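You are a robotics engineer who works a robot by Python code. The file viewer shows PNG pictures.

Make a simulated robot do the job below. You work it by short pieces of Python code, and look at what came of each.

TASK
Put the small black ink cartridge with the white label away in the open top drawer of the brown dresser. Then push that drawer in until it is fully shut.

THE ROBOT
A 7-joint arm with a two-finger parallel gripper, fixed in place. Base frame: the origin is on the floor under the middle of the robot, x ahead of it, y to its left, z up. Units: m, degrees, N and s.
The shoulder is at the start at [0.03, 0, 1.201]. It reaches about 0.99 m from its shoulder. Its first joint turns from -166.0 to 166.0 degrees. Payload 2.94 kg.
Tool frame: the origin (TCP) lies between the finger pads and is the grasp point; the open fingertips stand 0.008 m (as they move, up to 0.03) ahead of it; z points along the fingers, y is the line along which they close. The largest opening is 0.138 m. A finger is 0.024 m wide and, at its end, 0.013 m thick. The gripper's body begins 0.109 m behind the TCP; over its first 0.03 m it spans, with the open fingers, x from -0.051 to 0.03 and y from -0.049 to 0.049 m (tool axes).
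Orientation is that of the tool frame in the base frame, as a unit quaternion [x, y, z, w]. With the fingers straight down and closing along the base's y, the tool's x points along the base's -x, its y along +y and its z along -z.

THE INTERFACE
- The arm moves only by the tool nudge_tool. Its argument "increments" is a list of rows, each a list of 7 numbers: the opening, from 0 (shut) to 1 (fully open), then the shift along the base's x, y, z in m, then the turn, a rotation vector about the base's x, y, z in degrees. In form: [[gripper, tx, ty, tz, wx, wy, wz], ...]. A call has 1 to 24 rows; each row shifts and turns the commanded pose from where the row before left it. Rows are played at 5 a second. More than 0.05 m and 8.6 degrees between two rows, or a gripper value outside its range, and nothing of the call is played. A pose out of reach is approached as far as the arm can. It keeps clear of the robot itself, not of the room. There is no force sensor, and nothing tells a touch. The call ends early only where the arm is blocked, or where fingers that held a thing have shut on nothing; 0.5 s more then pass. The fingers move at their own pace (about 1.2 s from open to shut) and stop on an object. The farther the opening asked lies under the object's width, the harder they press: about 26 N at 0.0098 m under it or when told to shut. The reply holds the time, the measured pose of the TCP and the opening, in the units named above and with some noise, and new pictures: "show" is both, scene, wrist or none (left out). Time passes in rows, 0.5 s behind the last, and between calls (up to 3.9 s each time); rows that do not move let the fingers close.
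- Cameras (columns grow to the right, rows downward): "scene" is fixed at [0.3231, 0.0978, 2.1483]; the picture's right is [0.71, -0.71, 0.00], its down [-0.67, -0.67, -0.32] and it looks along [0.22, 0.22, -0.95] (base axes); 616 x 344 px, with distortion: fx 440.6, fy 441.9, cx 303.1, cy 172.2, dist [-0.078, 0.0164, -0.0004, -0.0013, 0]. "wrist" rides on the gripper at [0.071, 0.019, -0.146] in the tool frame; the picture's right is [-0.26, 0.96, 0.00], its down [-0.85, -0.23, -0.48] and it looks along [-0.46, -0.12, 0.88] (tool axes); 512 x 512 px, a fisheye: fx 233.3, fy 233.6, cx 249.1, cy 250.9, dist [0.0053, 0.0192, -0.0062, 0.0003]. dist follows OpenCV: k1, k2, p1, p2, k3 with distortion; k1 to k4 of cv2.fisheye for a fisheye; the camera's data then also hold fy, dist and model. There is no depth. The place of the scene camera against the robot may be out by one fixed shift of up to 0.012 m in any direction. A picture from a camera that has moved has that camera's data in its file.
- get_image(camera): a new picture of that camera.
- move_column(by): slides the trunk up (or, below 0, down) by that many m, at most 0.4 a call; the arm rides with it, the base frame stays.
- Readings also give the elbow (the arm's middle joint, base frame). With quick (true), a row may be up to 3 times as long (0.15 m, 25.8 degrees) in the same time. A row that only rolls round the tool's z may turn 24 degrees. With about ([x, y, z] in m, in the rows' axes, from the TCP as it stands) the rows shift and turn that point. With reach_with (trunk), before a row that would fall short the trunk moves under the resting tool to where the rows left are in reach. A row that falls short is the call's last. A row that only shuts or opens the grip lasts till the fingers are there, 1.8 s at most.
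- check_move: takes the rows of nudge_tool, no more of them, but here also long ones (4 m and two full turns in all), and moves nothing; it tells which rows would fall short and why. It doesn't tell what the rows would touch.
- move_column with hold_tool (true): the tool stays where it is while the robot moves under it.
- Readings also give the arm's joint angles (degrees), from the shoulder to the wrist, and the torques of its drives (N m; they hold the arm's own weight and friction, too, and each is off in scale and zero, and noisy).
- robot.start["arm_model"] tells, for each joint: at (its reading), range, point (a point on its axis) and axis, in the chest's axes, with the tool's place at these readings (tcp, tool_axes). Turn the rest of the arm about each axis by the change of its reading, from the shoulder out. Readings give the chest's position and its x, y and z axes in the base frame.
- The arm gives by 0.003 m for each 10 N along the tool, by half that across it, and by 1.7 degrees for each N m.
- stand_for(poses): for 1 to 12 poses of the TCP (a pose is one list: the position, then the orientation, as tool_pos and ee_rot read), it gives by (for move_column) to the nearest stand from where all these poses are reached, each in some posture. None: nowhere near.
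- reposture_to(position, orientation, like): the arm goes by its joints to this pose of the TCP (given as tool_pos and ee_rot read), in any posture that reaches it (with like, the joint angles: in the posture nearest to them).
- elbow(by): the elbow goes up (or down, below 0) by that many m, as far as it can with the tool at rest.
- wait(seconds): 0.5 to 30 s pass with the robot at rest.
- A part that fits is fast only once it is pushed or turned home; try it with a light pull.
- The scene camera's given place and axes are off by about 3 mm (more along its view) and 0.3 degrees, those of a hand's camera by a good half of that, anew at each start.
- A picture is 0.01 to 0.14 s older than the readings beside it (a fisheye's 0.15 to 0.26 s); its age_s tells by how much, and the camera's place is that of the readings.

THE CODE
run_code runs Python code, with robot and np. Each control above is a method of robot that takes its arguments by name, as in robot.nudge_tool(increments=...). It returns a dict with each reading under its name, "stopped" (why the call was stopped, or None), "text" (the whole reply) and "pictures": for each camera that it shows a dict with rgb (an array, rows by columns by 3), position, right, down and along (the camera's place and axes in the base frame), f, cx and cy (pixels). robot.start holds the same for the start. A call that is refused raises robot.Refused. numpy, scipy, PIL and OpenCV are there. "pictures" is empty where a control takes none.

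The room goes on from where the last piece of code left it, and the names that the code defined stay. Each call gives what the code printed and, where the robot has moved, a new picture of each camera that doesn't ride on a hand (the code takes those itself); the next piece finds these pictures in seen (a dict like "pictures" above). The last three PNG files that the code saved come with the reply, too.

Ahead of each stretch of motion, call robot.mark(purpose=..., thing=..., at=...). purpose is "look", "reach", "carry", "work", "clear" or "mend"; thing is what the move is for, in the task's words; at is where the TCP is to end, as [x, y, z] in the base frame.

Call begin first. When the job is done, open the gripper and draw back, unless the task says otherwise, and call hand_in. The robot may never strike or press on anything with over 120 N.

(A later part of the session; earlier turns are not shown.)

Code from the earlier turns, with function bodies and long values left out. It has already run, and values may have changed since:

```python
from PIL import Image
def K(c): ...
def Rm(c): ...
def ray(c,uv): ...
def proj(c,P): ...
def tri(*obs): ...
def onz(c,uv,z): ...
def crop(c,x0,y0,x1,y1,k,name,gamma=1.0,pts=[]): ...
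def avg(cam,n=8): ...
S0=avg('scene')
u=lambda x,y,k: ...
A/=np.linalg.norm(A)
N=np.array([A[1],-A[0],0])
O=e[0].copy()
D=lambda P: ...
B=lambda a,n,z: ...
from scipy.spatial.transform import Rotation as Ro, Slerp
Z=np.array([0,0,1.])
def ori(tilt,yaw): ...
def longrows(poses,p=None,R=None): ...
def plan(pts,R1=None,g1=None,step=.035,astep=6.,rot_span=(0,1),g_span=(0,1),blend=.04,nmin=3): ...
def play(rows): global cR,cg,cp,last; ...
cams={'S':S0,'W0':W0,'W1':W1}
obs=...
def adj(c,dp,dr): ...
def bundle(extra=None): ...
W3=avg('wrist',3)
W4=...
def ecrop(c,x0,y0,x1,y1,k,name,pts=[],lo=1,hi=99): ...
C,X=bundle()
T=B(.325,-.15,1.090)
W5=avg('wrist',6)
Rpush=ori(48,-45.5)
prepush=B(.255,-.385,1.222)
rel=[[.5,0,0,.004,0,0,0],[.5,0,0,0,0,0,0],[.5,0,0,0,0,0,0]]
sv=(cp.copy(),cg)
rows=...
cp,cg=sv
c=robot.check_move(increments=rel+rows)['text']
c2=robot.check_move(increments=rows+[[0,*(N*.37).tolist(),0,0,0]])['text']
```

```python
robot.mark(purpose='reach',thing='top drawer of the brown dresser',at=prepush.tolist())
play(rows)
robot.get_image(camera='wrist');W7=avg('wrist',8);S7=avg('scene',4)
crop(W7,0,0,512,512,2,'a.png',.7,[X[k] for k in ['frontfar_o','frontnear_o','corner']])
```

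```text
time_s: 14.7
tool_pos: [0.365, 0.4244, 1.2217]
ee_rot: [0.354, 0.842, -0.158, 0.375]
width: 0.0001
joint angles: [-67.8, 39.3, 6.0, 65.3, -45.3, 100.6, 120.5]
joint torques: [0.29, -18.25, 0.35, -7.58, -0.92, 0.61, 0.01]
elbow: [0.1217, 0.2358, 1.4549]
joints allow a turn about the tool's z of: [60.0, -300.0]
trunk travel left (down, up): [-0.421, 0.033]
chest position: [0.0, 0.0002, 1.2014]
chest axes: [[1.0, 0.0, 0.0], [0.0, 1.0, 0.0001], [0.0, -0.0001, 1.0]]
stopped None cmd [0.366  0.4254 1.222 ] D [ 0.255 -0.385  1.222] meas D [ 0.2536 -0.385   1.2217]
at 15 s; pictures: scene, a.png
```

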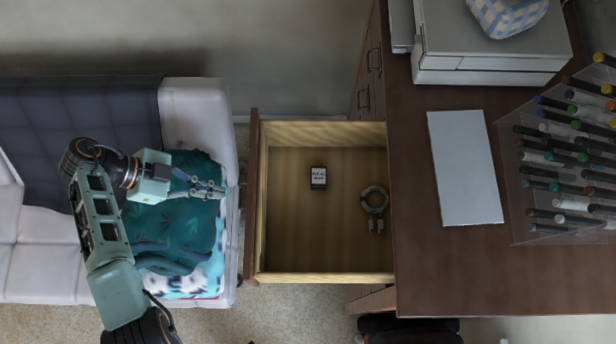

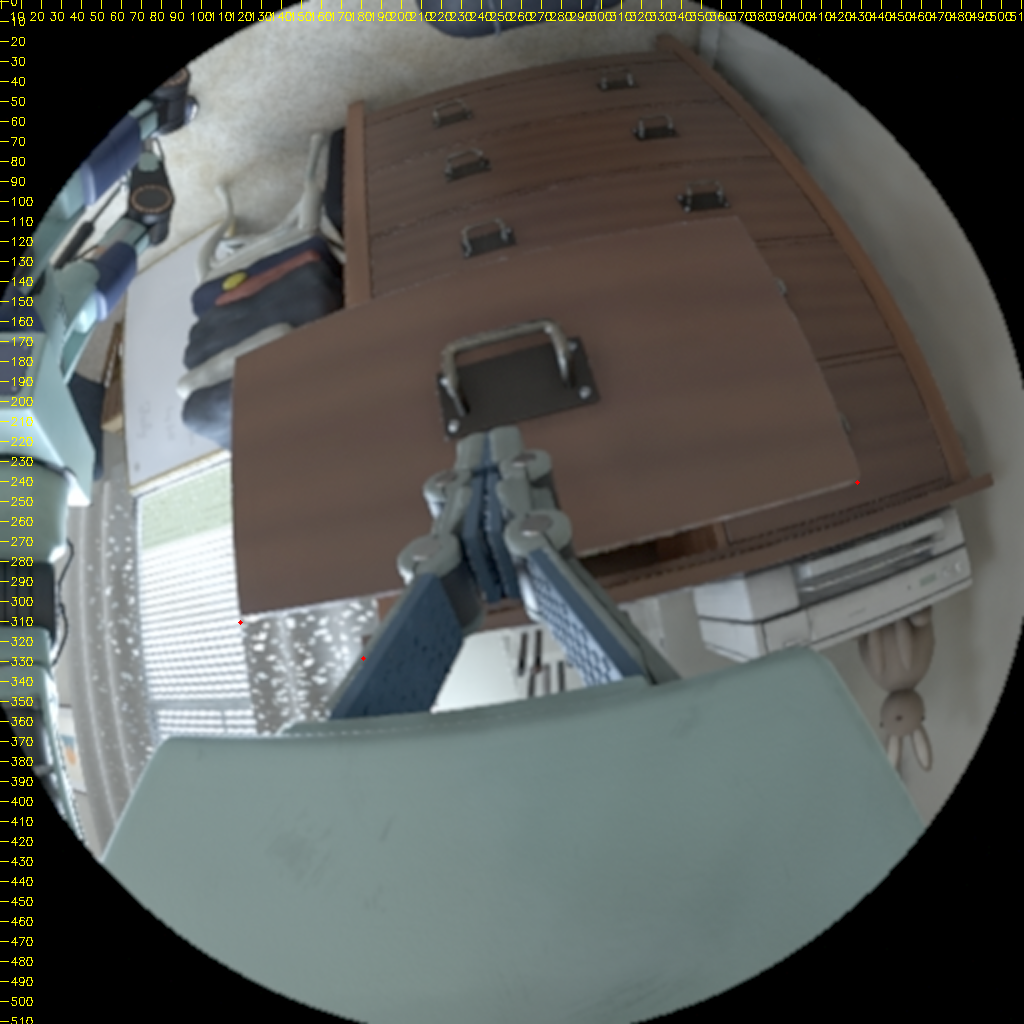

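```python
cams['W7']=W7
obs['frontfar_o']['W7']=u(860,480,2);obs['frontnear_o']['W7']=u(240,618,2)
C,X=bundle()
for n in ['corner','frontfar_o','frontnear_o','frontbot']: print(n,D(X[n]),{k:np.round(proj(C[k],X[n])-v,1).tolist() for k,v in obs[n].items()})
def onn(c,uv,n):
    o,d=ray(c,uv);return D(o+d*(n-(o-O)@N)/(d@N))
for p in [(447,438),(600,402),(578,337),(437,374),(234,358),(737,216)]: print(p,onn(C['W7'],u(*p,2),-.305))
ecrop(W7,340,150,500,310,7,'a.png')
ecrop(S0,345,0,400,130,9,'b.png')
ecrop(S0,335,270,410,325,13,'c.png')
```

```text
23.260089670021785 [-0.0044  0.0043  0.0068 -0.0729  0.1547 -0.1999  0.0006 -0.0006 -0.0007
 -0.1353 -0.015  -0.0634]
corner [-0.0027 -0.0055  1.2828] {'S': [0.2, 0.0], 'W0': [0.1, -0.1]}
frontfar_o [ 0.4453 -0.3074  1.2415] {'S': [-0.1, -0.1], 'W0': [0.4, -0.2], 'W1': [-0.6, 0.7], 'W3': [0.4, -0.2], 'W7': [-0.5, -0.6]}
frontnear_o [ 0.0665 -0.3044  1.2412] {'S': [-0.3, -0.0], 'W0': [-0.2, 0.2], 'W7': [0.1, 0.5]}
frontbot [ 0.0666 -0.2883  1.0576] {'S': [0.6, -0.4], 'W0': [0.0, -0.9]}
(447, 438) [ 0.2223 -0.305   1.1632]
(600, 402) [ 0.3094 -0.305   1.1644]
(578, 337) [ 0.3086 -0.305   1.1207]
(437, 374) [ 0.2227 -0.305   1.1211]
(234, 358) [ 0.0665 -0.305   1.0482]
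(737, 216) [ 0.4491 -0.305   1.0447]
at 15 s; pictures: a.png, b.png, c.png
```

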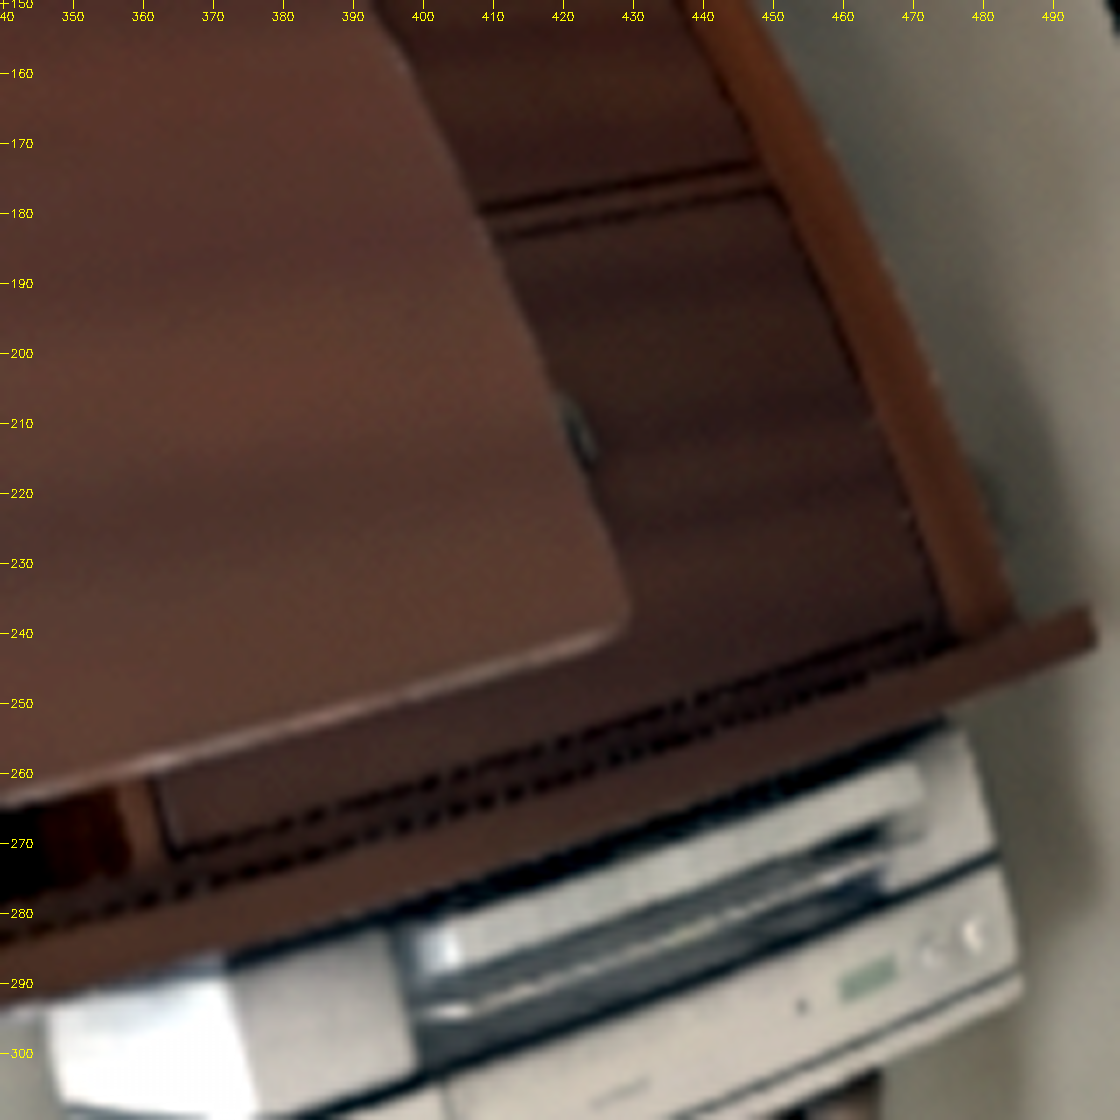

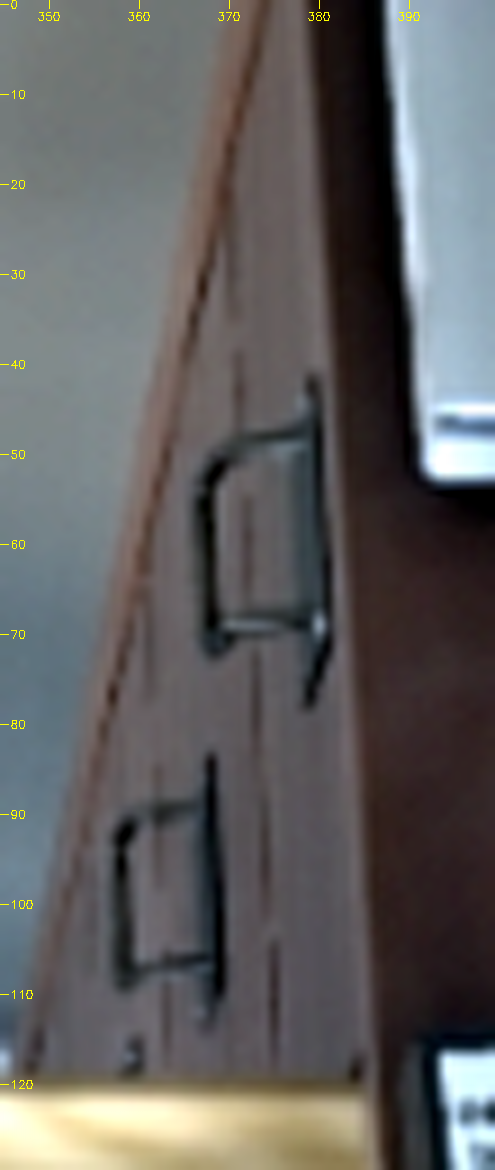

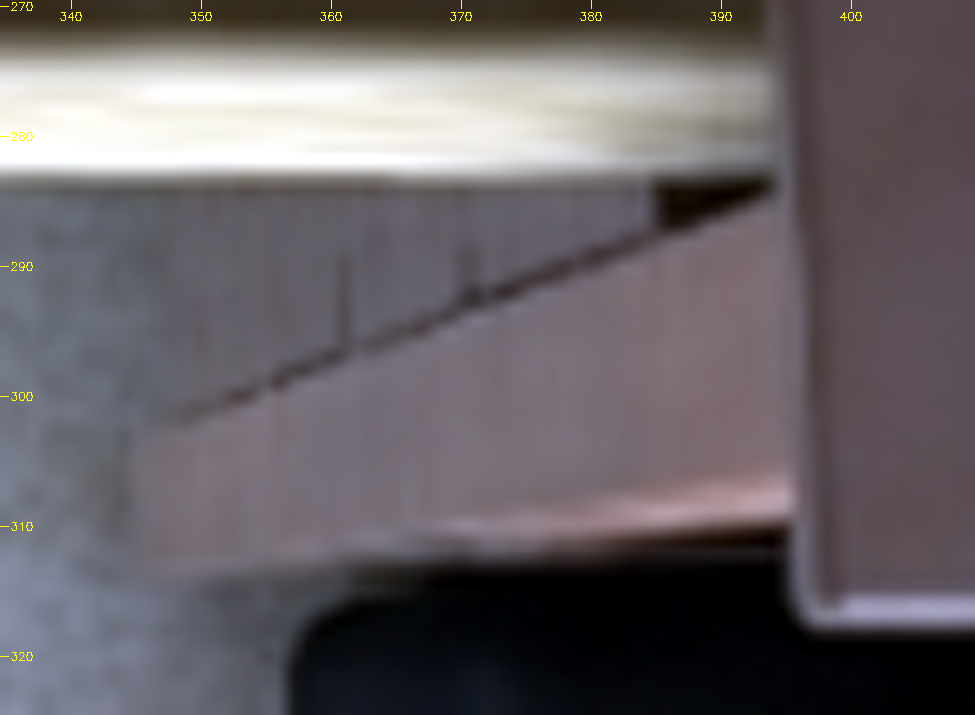

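```python
print(D(onz(C['S'],(385,285),1.045)),D(onz(C['S'],(380.7,57),1.164)),D(onz(C['S'],(373,77),1.04)),D(onz(C['S'],(384.3,118),1.24)))
print(D(tri((C['S'],(384.3,117.5)),(C['W7'],(364.5,271.5)))[0]))
print(D(tri((C['S'],(345,314)),(C['W7'],u(347,103,2)))[0]))
print([D(onz(C['S'],p,1.2825)) for p in [(396,300),(387.5,159),(385,100),(378.5,3)]])
print([D(onz(C['S'],p,1.2)) for p in [(262,120),(384,120.5)]])
mp=np.array(last['tool_pos']);mR=Ro.from_quat(last['ee_rot'])
print('tip',D(mp+mR.apply([-.012,0,.03])),D(mp+mR.apply([.012,0,.03])))
crop(W7,190,150,310,310,7,'a.png',.8,[mp+mR.apply([x,y,.03]) for x in(-.012,.012) for y in (-.013,0,.013)])
```

```text
[0.0719 0.0168 1.045 ] [0.6337 0.0106 1.164 ] [0.6482 0.0101 1.04  ] [ 0.4241 -0.0044  1.24  ]
[ 0.4435 -0.007   1.2368]
[ 0.0152  0.0205 -0.024 ]
[array([ 0.027 , -0.0073,  1.2825]), array([ 0.3101, -0.0108,  1.2825]), array([ 0.447 , -0.0092,  1.2825]), array([ 0.7067, -0.0107,  1.2825])]
[array([ 0.4338, -0.2841,  1.2   ]), array([0.4368, 0.0026, 1.2   ])]
tip [ 0.2535 -0.3547  1.2106] [ 0.2535 -0.3708  1.1927]
at 15 s; pictures: a.png
```

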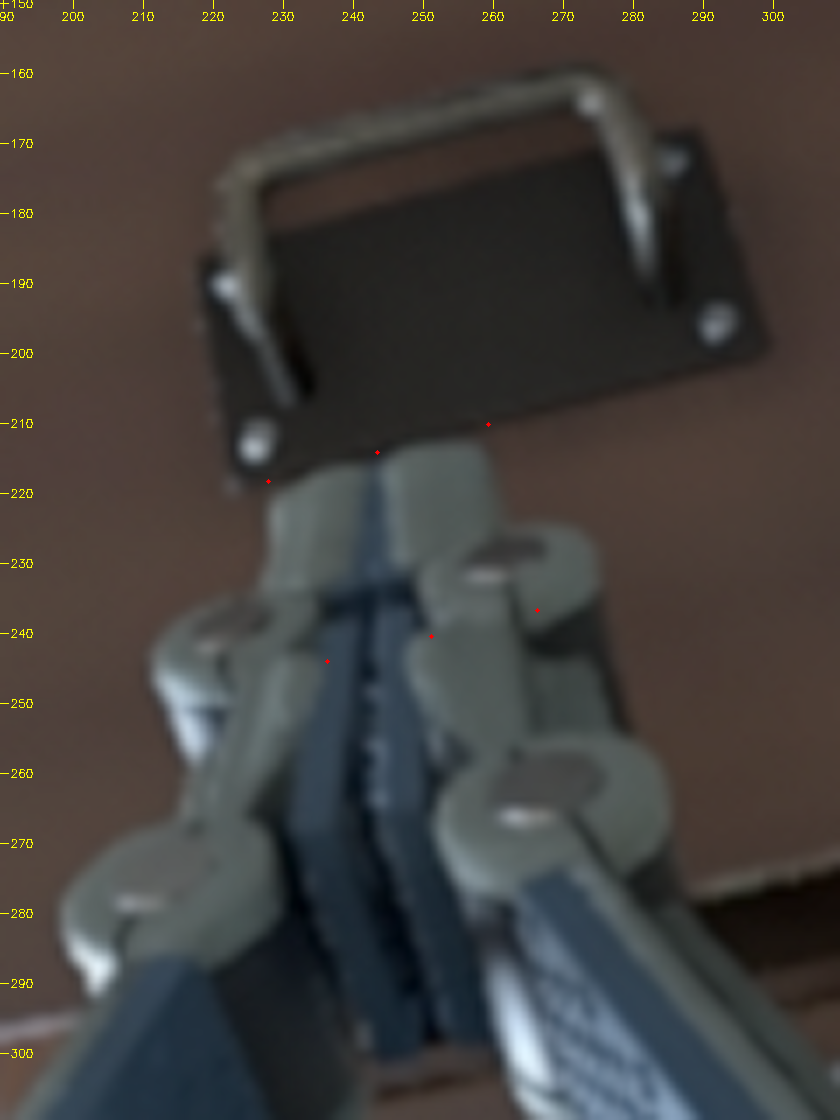

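```python
st=np.array([12,16,12,9,9,14,20]+[24]*9+[20,13,8,4])/1000
Nd=N+.008*A;Nd/=np.linalg.norm(Nd)
rows=[[0.,*(Nd*s+Z*(-.003 if i<3 else 0)).tolist(),0,0,0] for i,s in enumerate(st)]
c=robot.check_move(increments=rows)['text'];print(c)
if 'every row' in c:
    robot.mark(purpose='work',thing='top drawer of the brown dresser',at=B(.258,-.015,1.213).tolist())
    play(rows)
    robot.get_image(camera='wrist');W8=avg('wrist',8);S8=avg('scene',6)
    crop(W8,0,0,512,512,2,'a.png',.7)
    ecrop(S8,330,90,430,330,5,'b.png')
```

```text
every row is in reach
time_s: 19.0
tool_pos: [0.6141, 0.1758, 1.2123]
ee_rot: [0.353, 0.843, -0.158, 0.375]
width: 0.0001
joint angles: [-37.1, 29.9, -1.9, 82.3, -50.8, 68.5, 101.0]
joint torques: [2.23, -16.68, -2.46, -8.64, -1.75, 0.36, 0.1]
elbow: [0.1963, 0.1255, 1.4956]
joints allow a turn about the tool's z of: [140.0, -280.0]
trunk travel left (down, up): [-0.421, 0.033]
chest position: [-0.0002, 0.0006, 1.2009]
chest axes: [[1.0, 0.0, 0.0003], [0.0, 1.0, -0.0003], [-0.0003, 0.0003, 1.0]]
stopped None cmd [0.6156 0.1757 1.213 ] D [ 0.2578 -0.032   1.213 ] meas D [ 0.2569 -0.0331  1.2123]
at 19 s; pictures: scene, a.png, b.png
```

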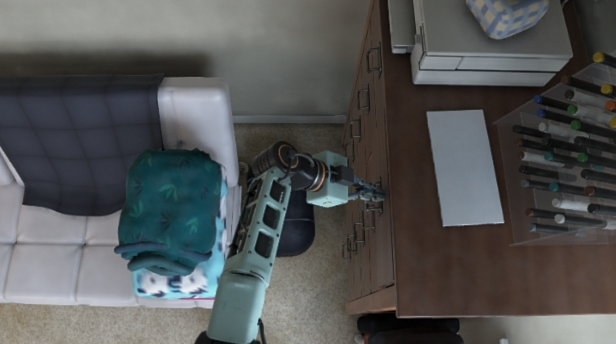

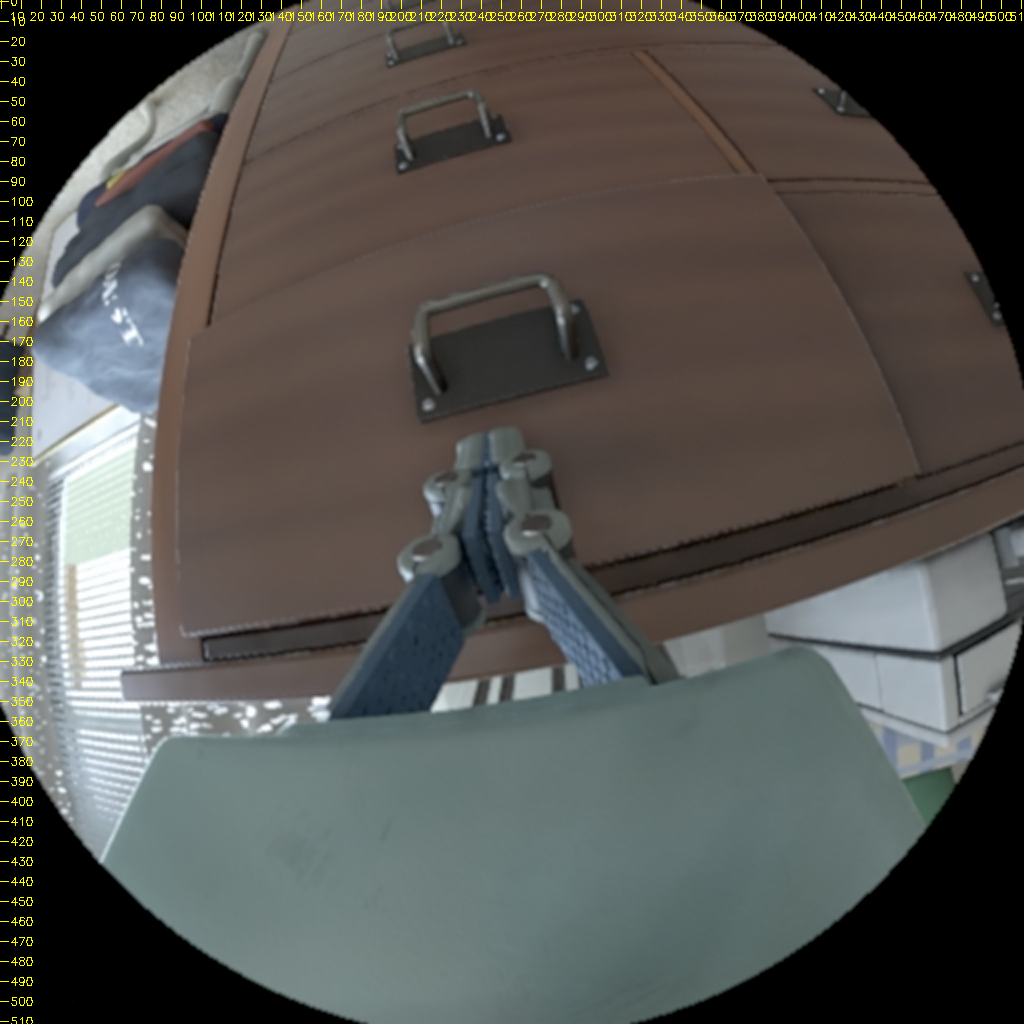

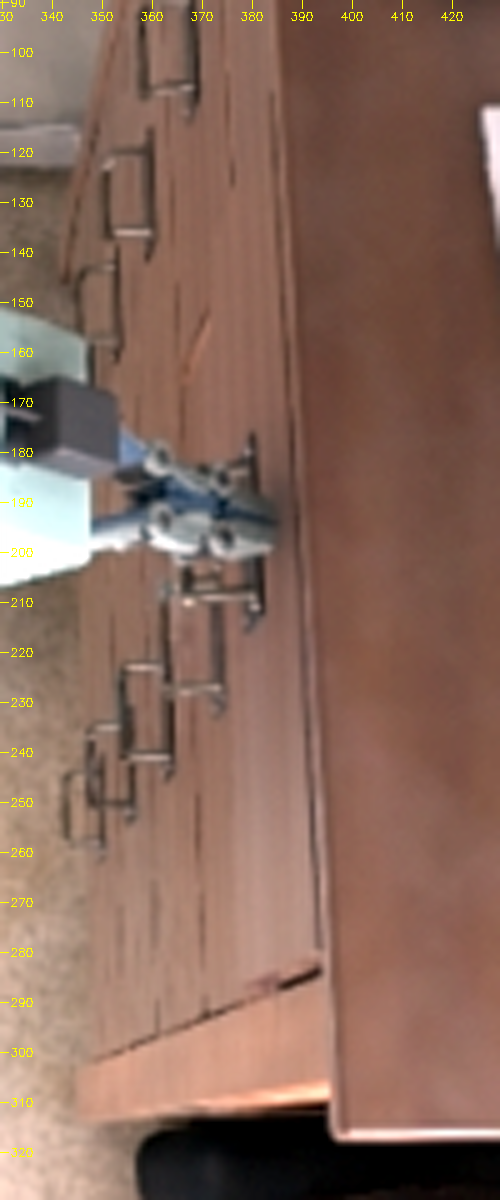

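```python
def ona(c,uv,a):
    o,d=ray(c,uv);return D(o+d*(a-(o-O)@A)/(d@A))
for uv in [(90.5,316),(94.5,170)]: print(onn(W8,uv,-.002))
a0=onn(W8,(90.5,316),-.002)[0]
print(ona(W8,(103,324),a0),ona(W8,(105,160),a0))
ecrop(W8,60,290,140,360,12,'a.png',hi=70)
ecrop(W8,70,130,150,200,12,'b.png',hi=85)
```

```text
[ 0.0669 -0.002   1.2403]
[ 0.0684 -0.002   1.0513]
[0.0669 0.0167 1.2497] [0.0669 0.0178 1.0202]
at 19 s; pictures: a.png, b.png
```

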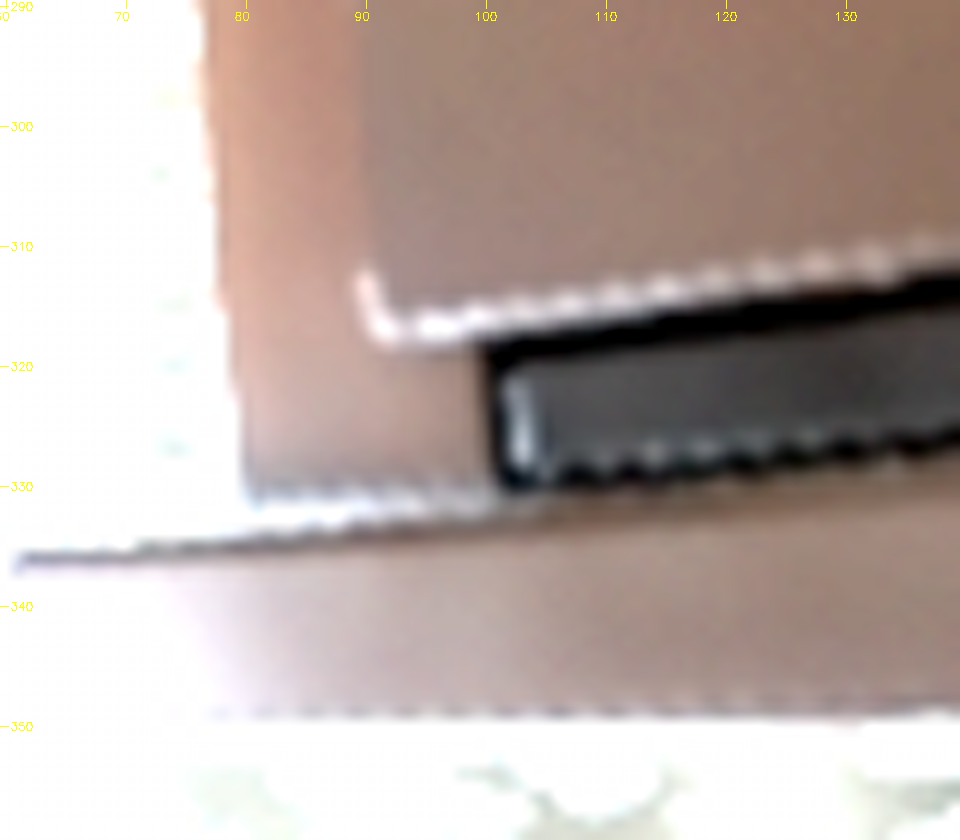

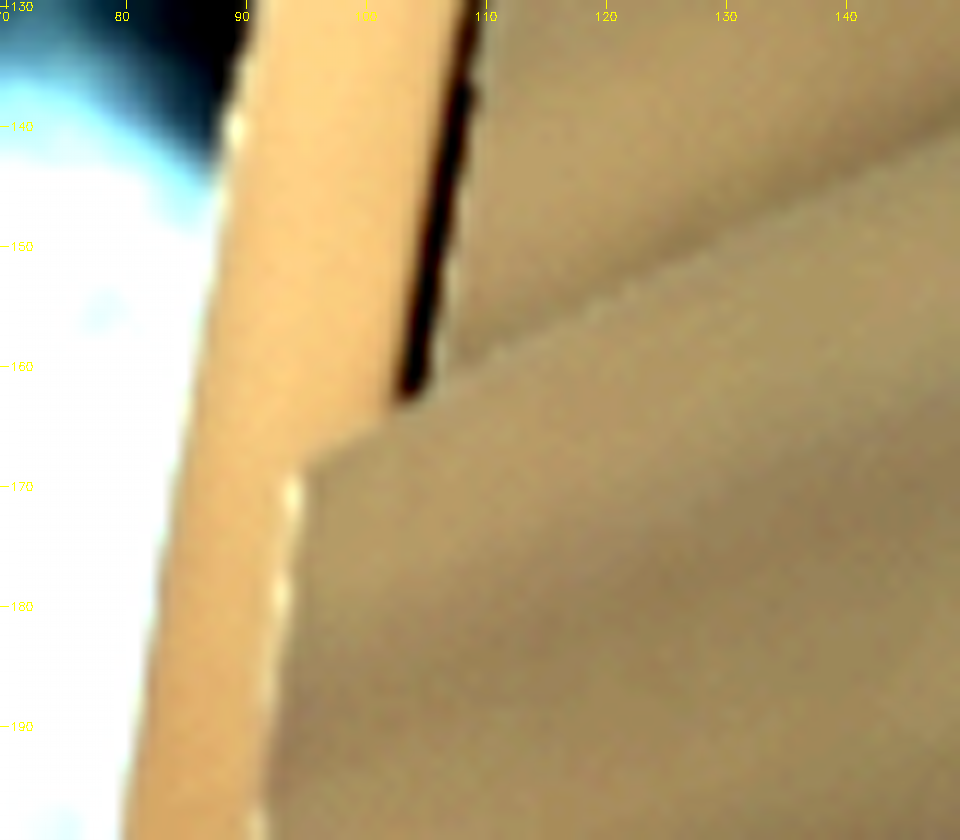

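```python
robot.mark(purpose='work',thing='top drawer of the brown dresser',at=(cp+Nd*.023).tolist())
play([[0.,*(Nd*s).tolist(),0,0,0] for s in (.006,.007,.005,.003,.002)])
robot.get_image(camera='wrist');W9=avg('wrist',8);S9=avg('scene',6)
crop(W9,0,0,512,512,2,'a.png',.7)
ecrop(W9,60,120,150,360,5,'b.png',hi=75)
ecrop(W9,340,60,490,270,5,'c.png')
```

```text
time_s: 20.3
tool_pos: [0.6257, 0.1631, 1.212]
ee_rot: [0.355, 0.843, -0.158, 0.372]
width: 0.0001
joint angles: [-35.3, 30.7, -2.2, 81.0, -50.4, 67.3, 99.0]
joint torques: [6.68, -17.08, -5.73, -10.38, -3.47, -0.55, -0.07]
elbow: [0.206, 0.1231, 1.494]
joints allow a turn about the tool's z of: [80.0, -280.0]
trunk travel left (down, up): [-0.421, 0.033]
chest position: [-0.0009, 0.0008, 1.1997]
chest axes: [[1.0, 0.0, 0.0017], [0.0, 1.0, -0.0009], [-0.0017, 0.0009, 1.0]]
stopped None cmd [0.6318 0.1594 1.213 ] D [ 0.258 -0.009  1.213] meas D [ 0.2562 -0.0159  1.212 ]
at 20 s; pictures: scene, a.png, b.png, c.png
```

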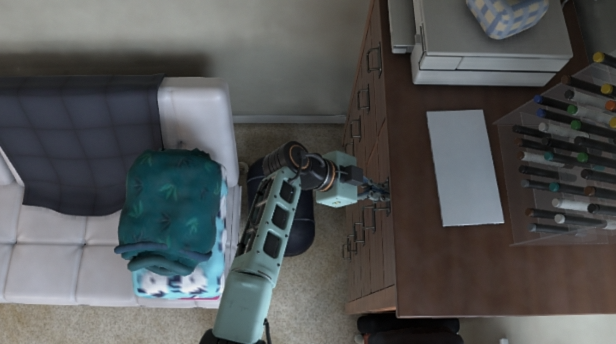

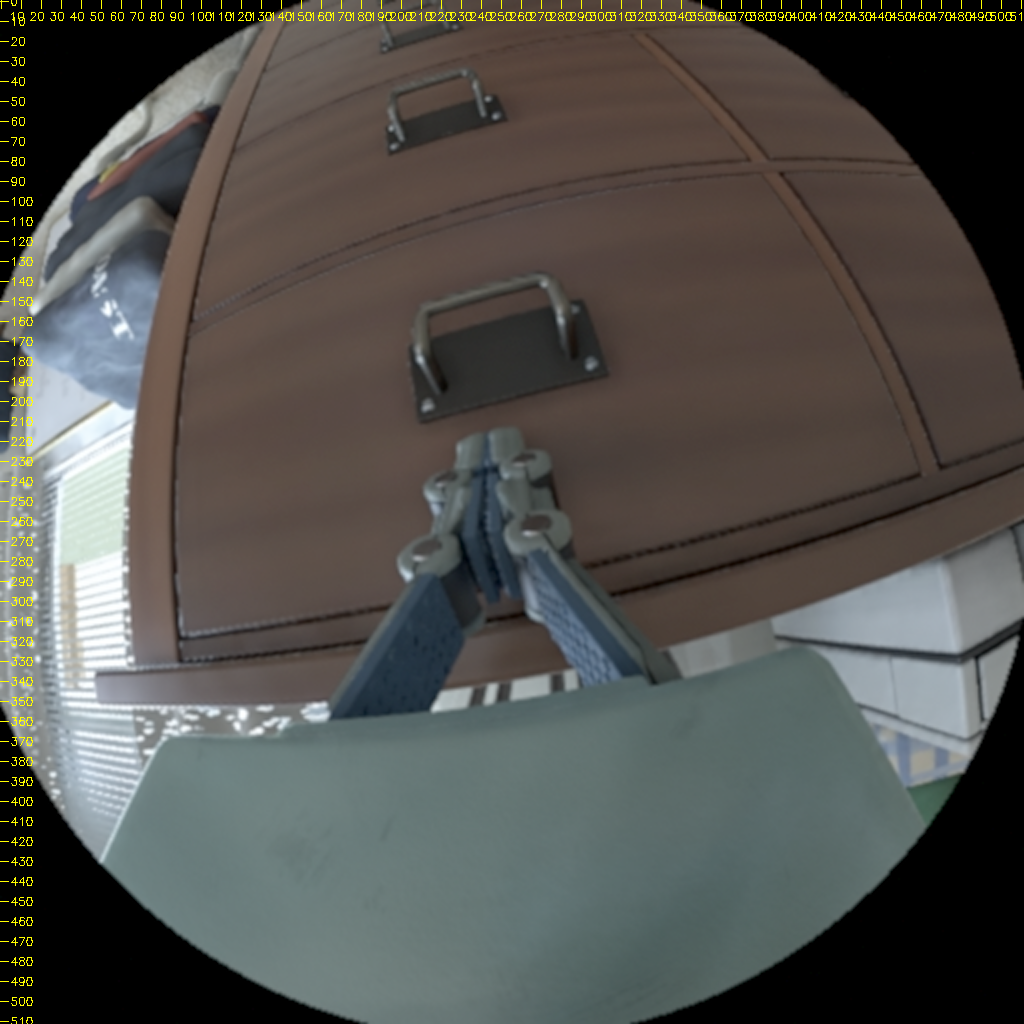

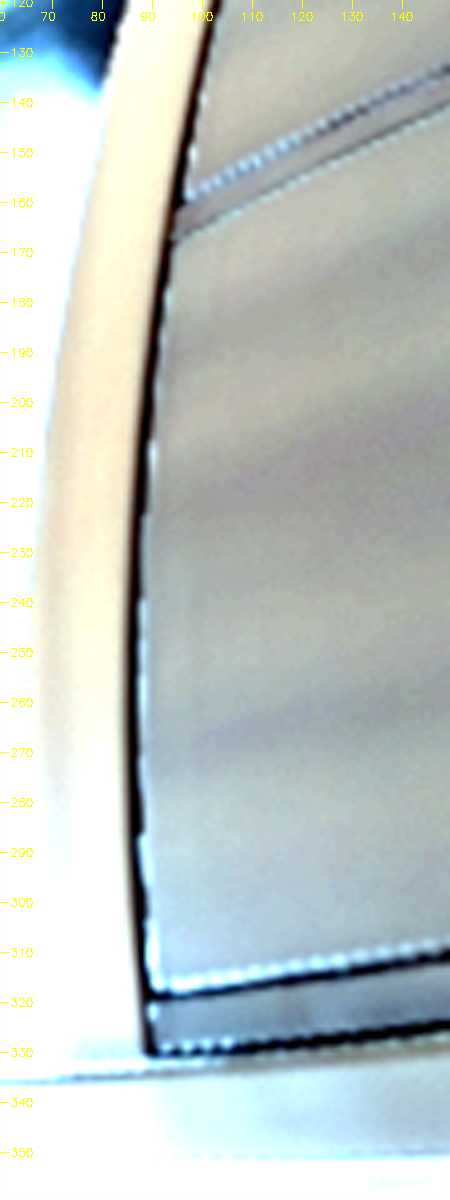

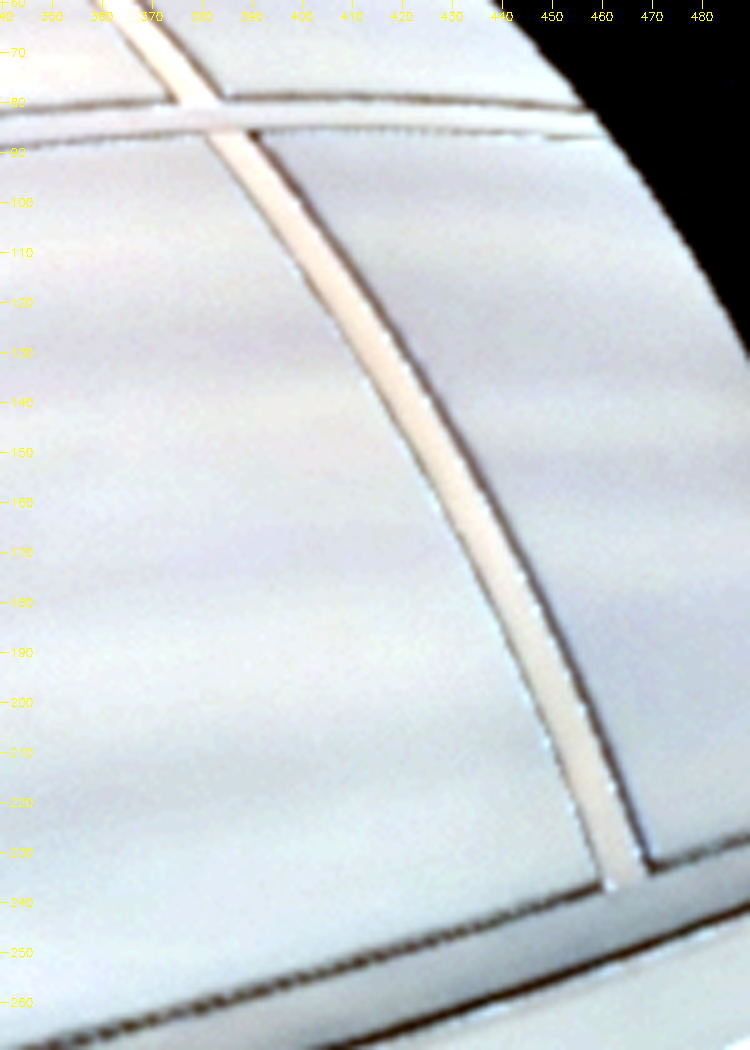

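```python
end=B(.25,-.17,1.29)
rows=plan([cp-Nd*.05,end],None,1.,step=.035,g_span=(.15,.7),blend=.025)
c=robot.check_move(increments=rows)['text'];print(c,len(rows))
if 'every row' in c:
    robot.mark(purpose='clear',thing='top drawer of the brown dresser',at=end.tolist())
    play(rows)
    robot.get_image(camera='wrist');W10=avg('wrist',6);S10=avg('scene',6)
    crop(W10,0,0,512,512,2,'a.png',.7)
    Image.fromarray(np.hstack([S0['rgb'][:,320:],S10['rgb'][:,320:]])).resize((1480,860),Image.LANCZOS).save('b.png')
```

```text
every row is in reach 8
time_s: 22.3
tool_pos: [0.5121, 0.2683, 1.2896]
ee_rot: [0.356, 0.842, -0.155, 0.375]
width: 0.1379
joint angles: [-49.3, 25.5, 1.5, 76.3, -48.3, 86.7, 103.2]
joint torques: [0.44, -15.23, -0.55, -8.22, -1.19, 0.38, 0.05]
elbow: [0.1503, 0.1395, 1.5102]
joints allow a turn about the tool's z of: [70.0, -280.0]
trunk travel left (down, up): [-0.421, 0.033]
chest position: [-0.0002, 0.0007, 1.2002]
chest axes: [[1.0, 0.0, 0.0], [0.0, 1.0, 0.0], [0.0, 0.0, 1.0]]
stopped None cmd [0.5132 0.2686 1.29  ] D [ 0.25 -0.17  1.29] meas D [ 0.249  -0.1706  1.2896]
at 22 s; pictures: scene, a.png, b.png
```

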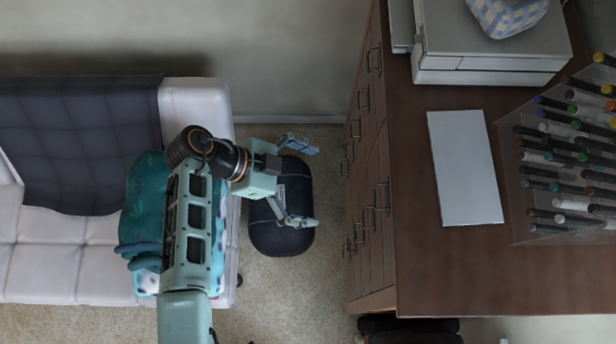

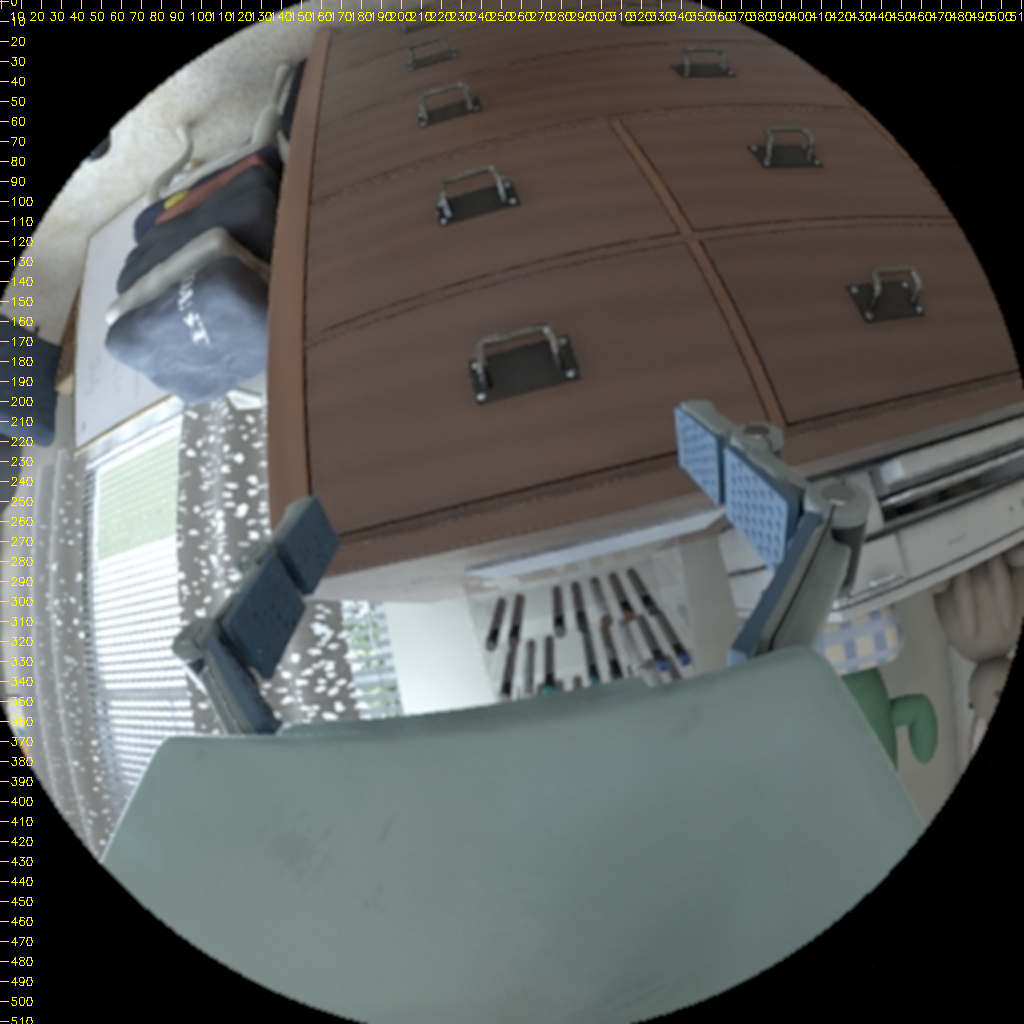

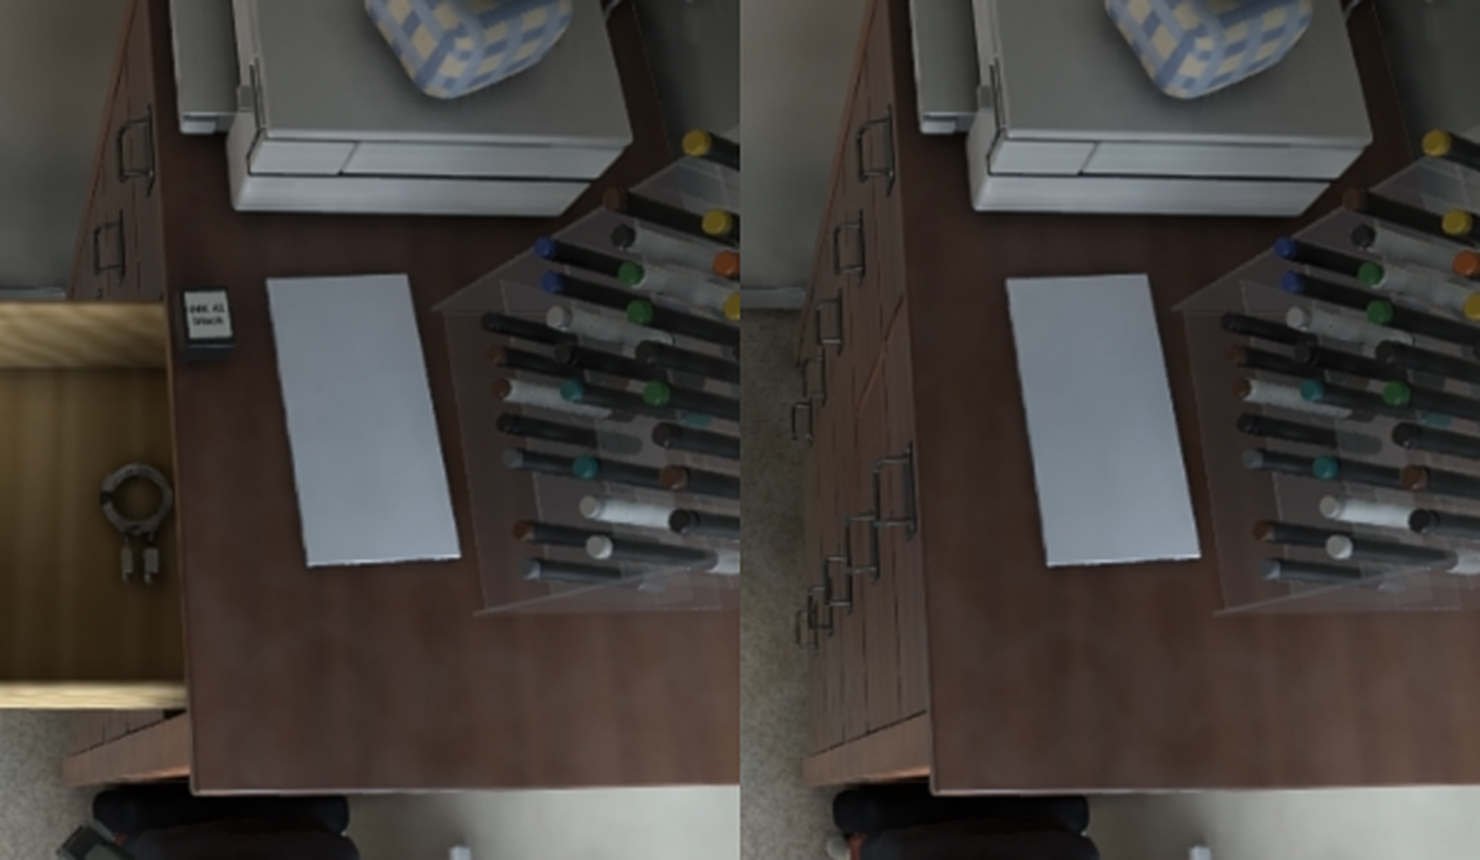

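Request:
hand_in()

```text
Handed in.
```

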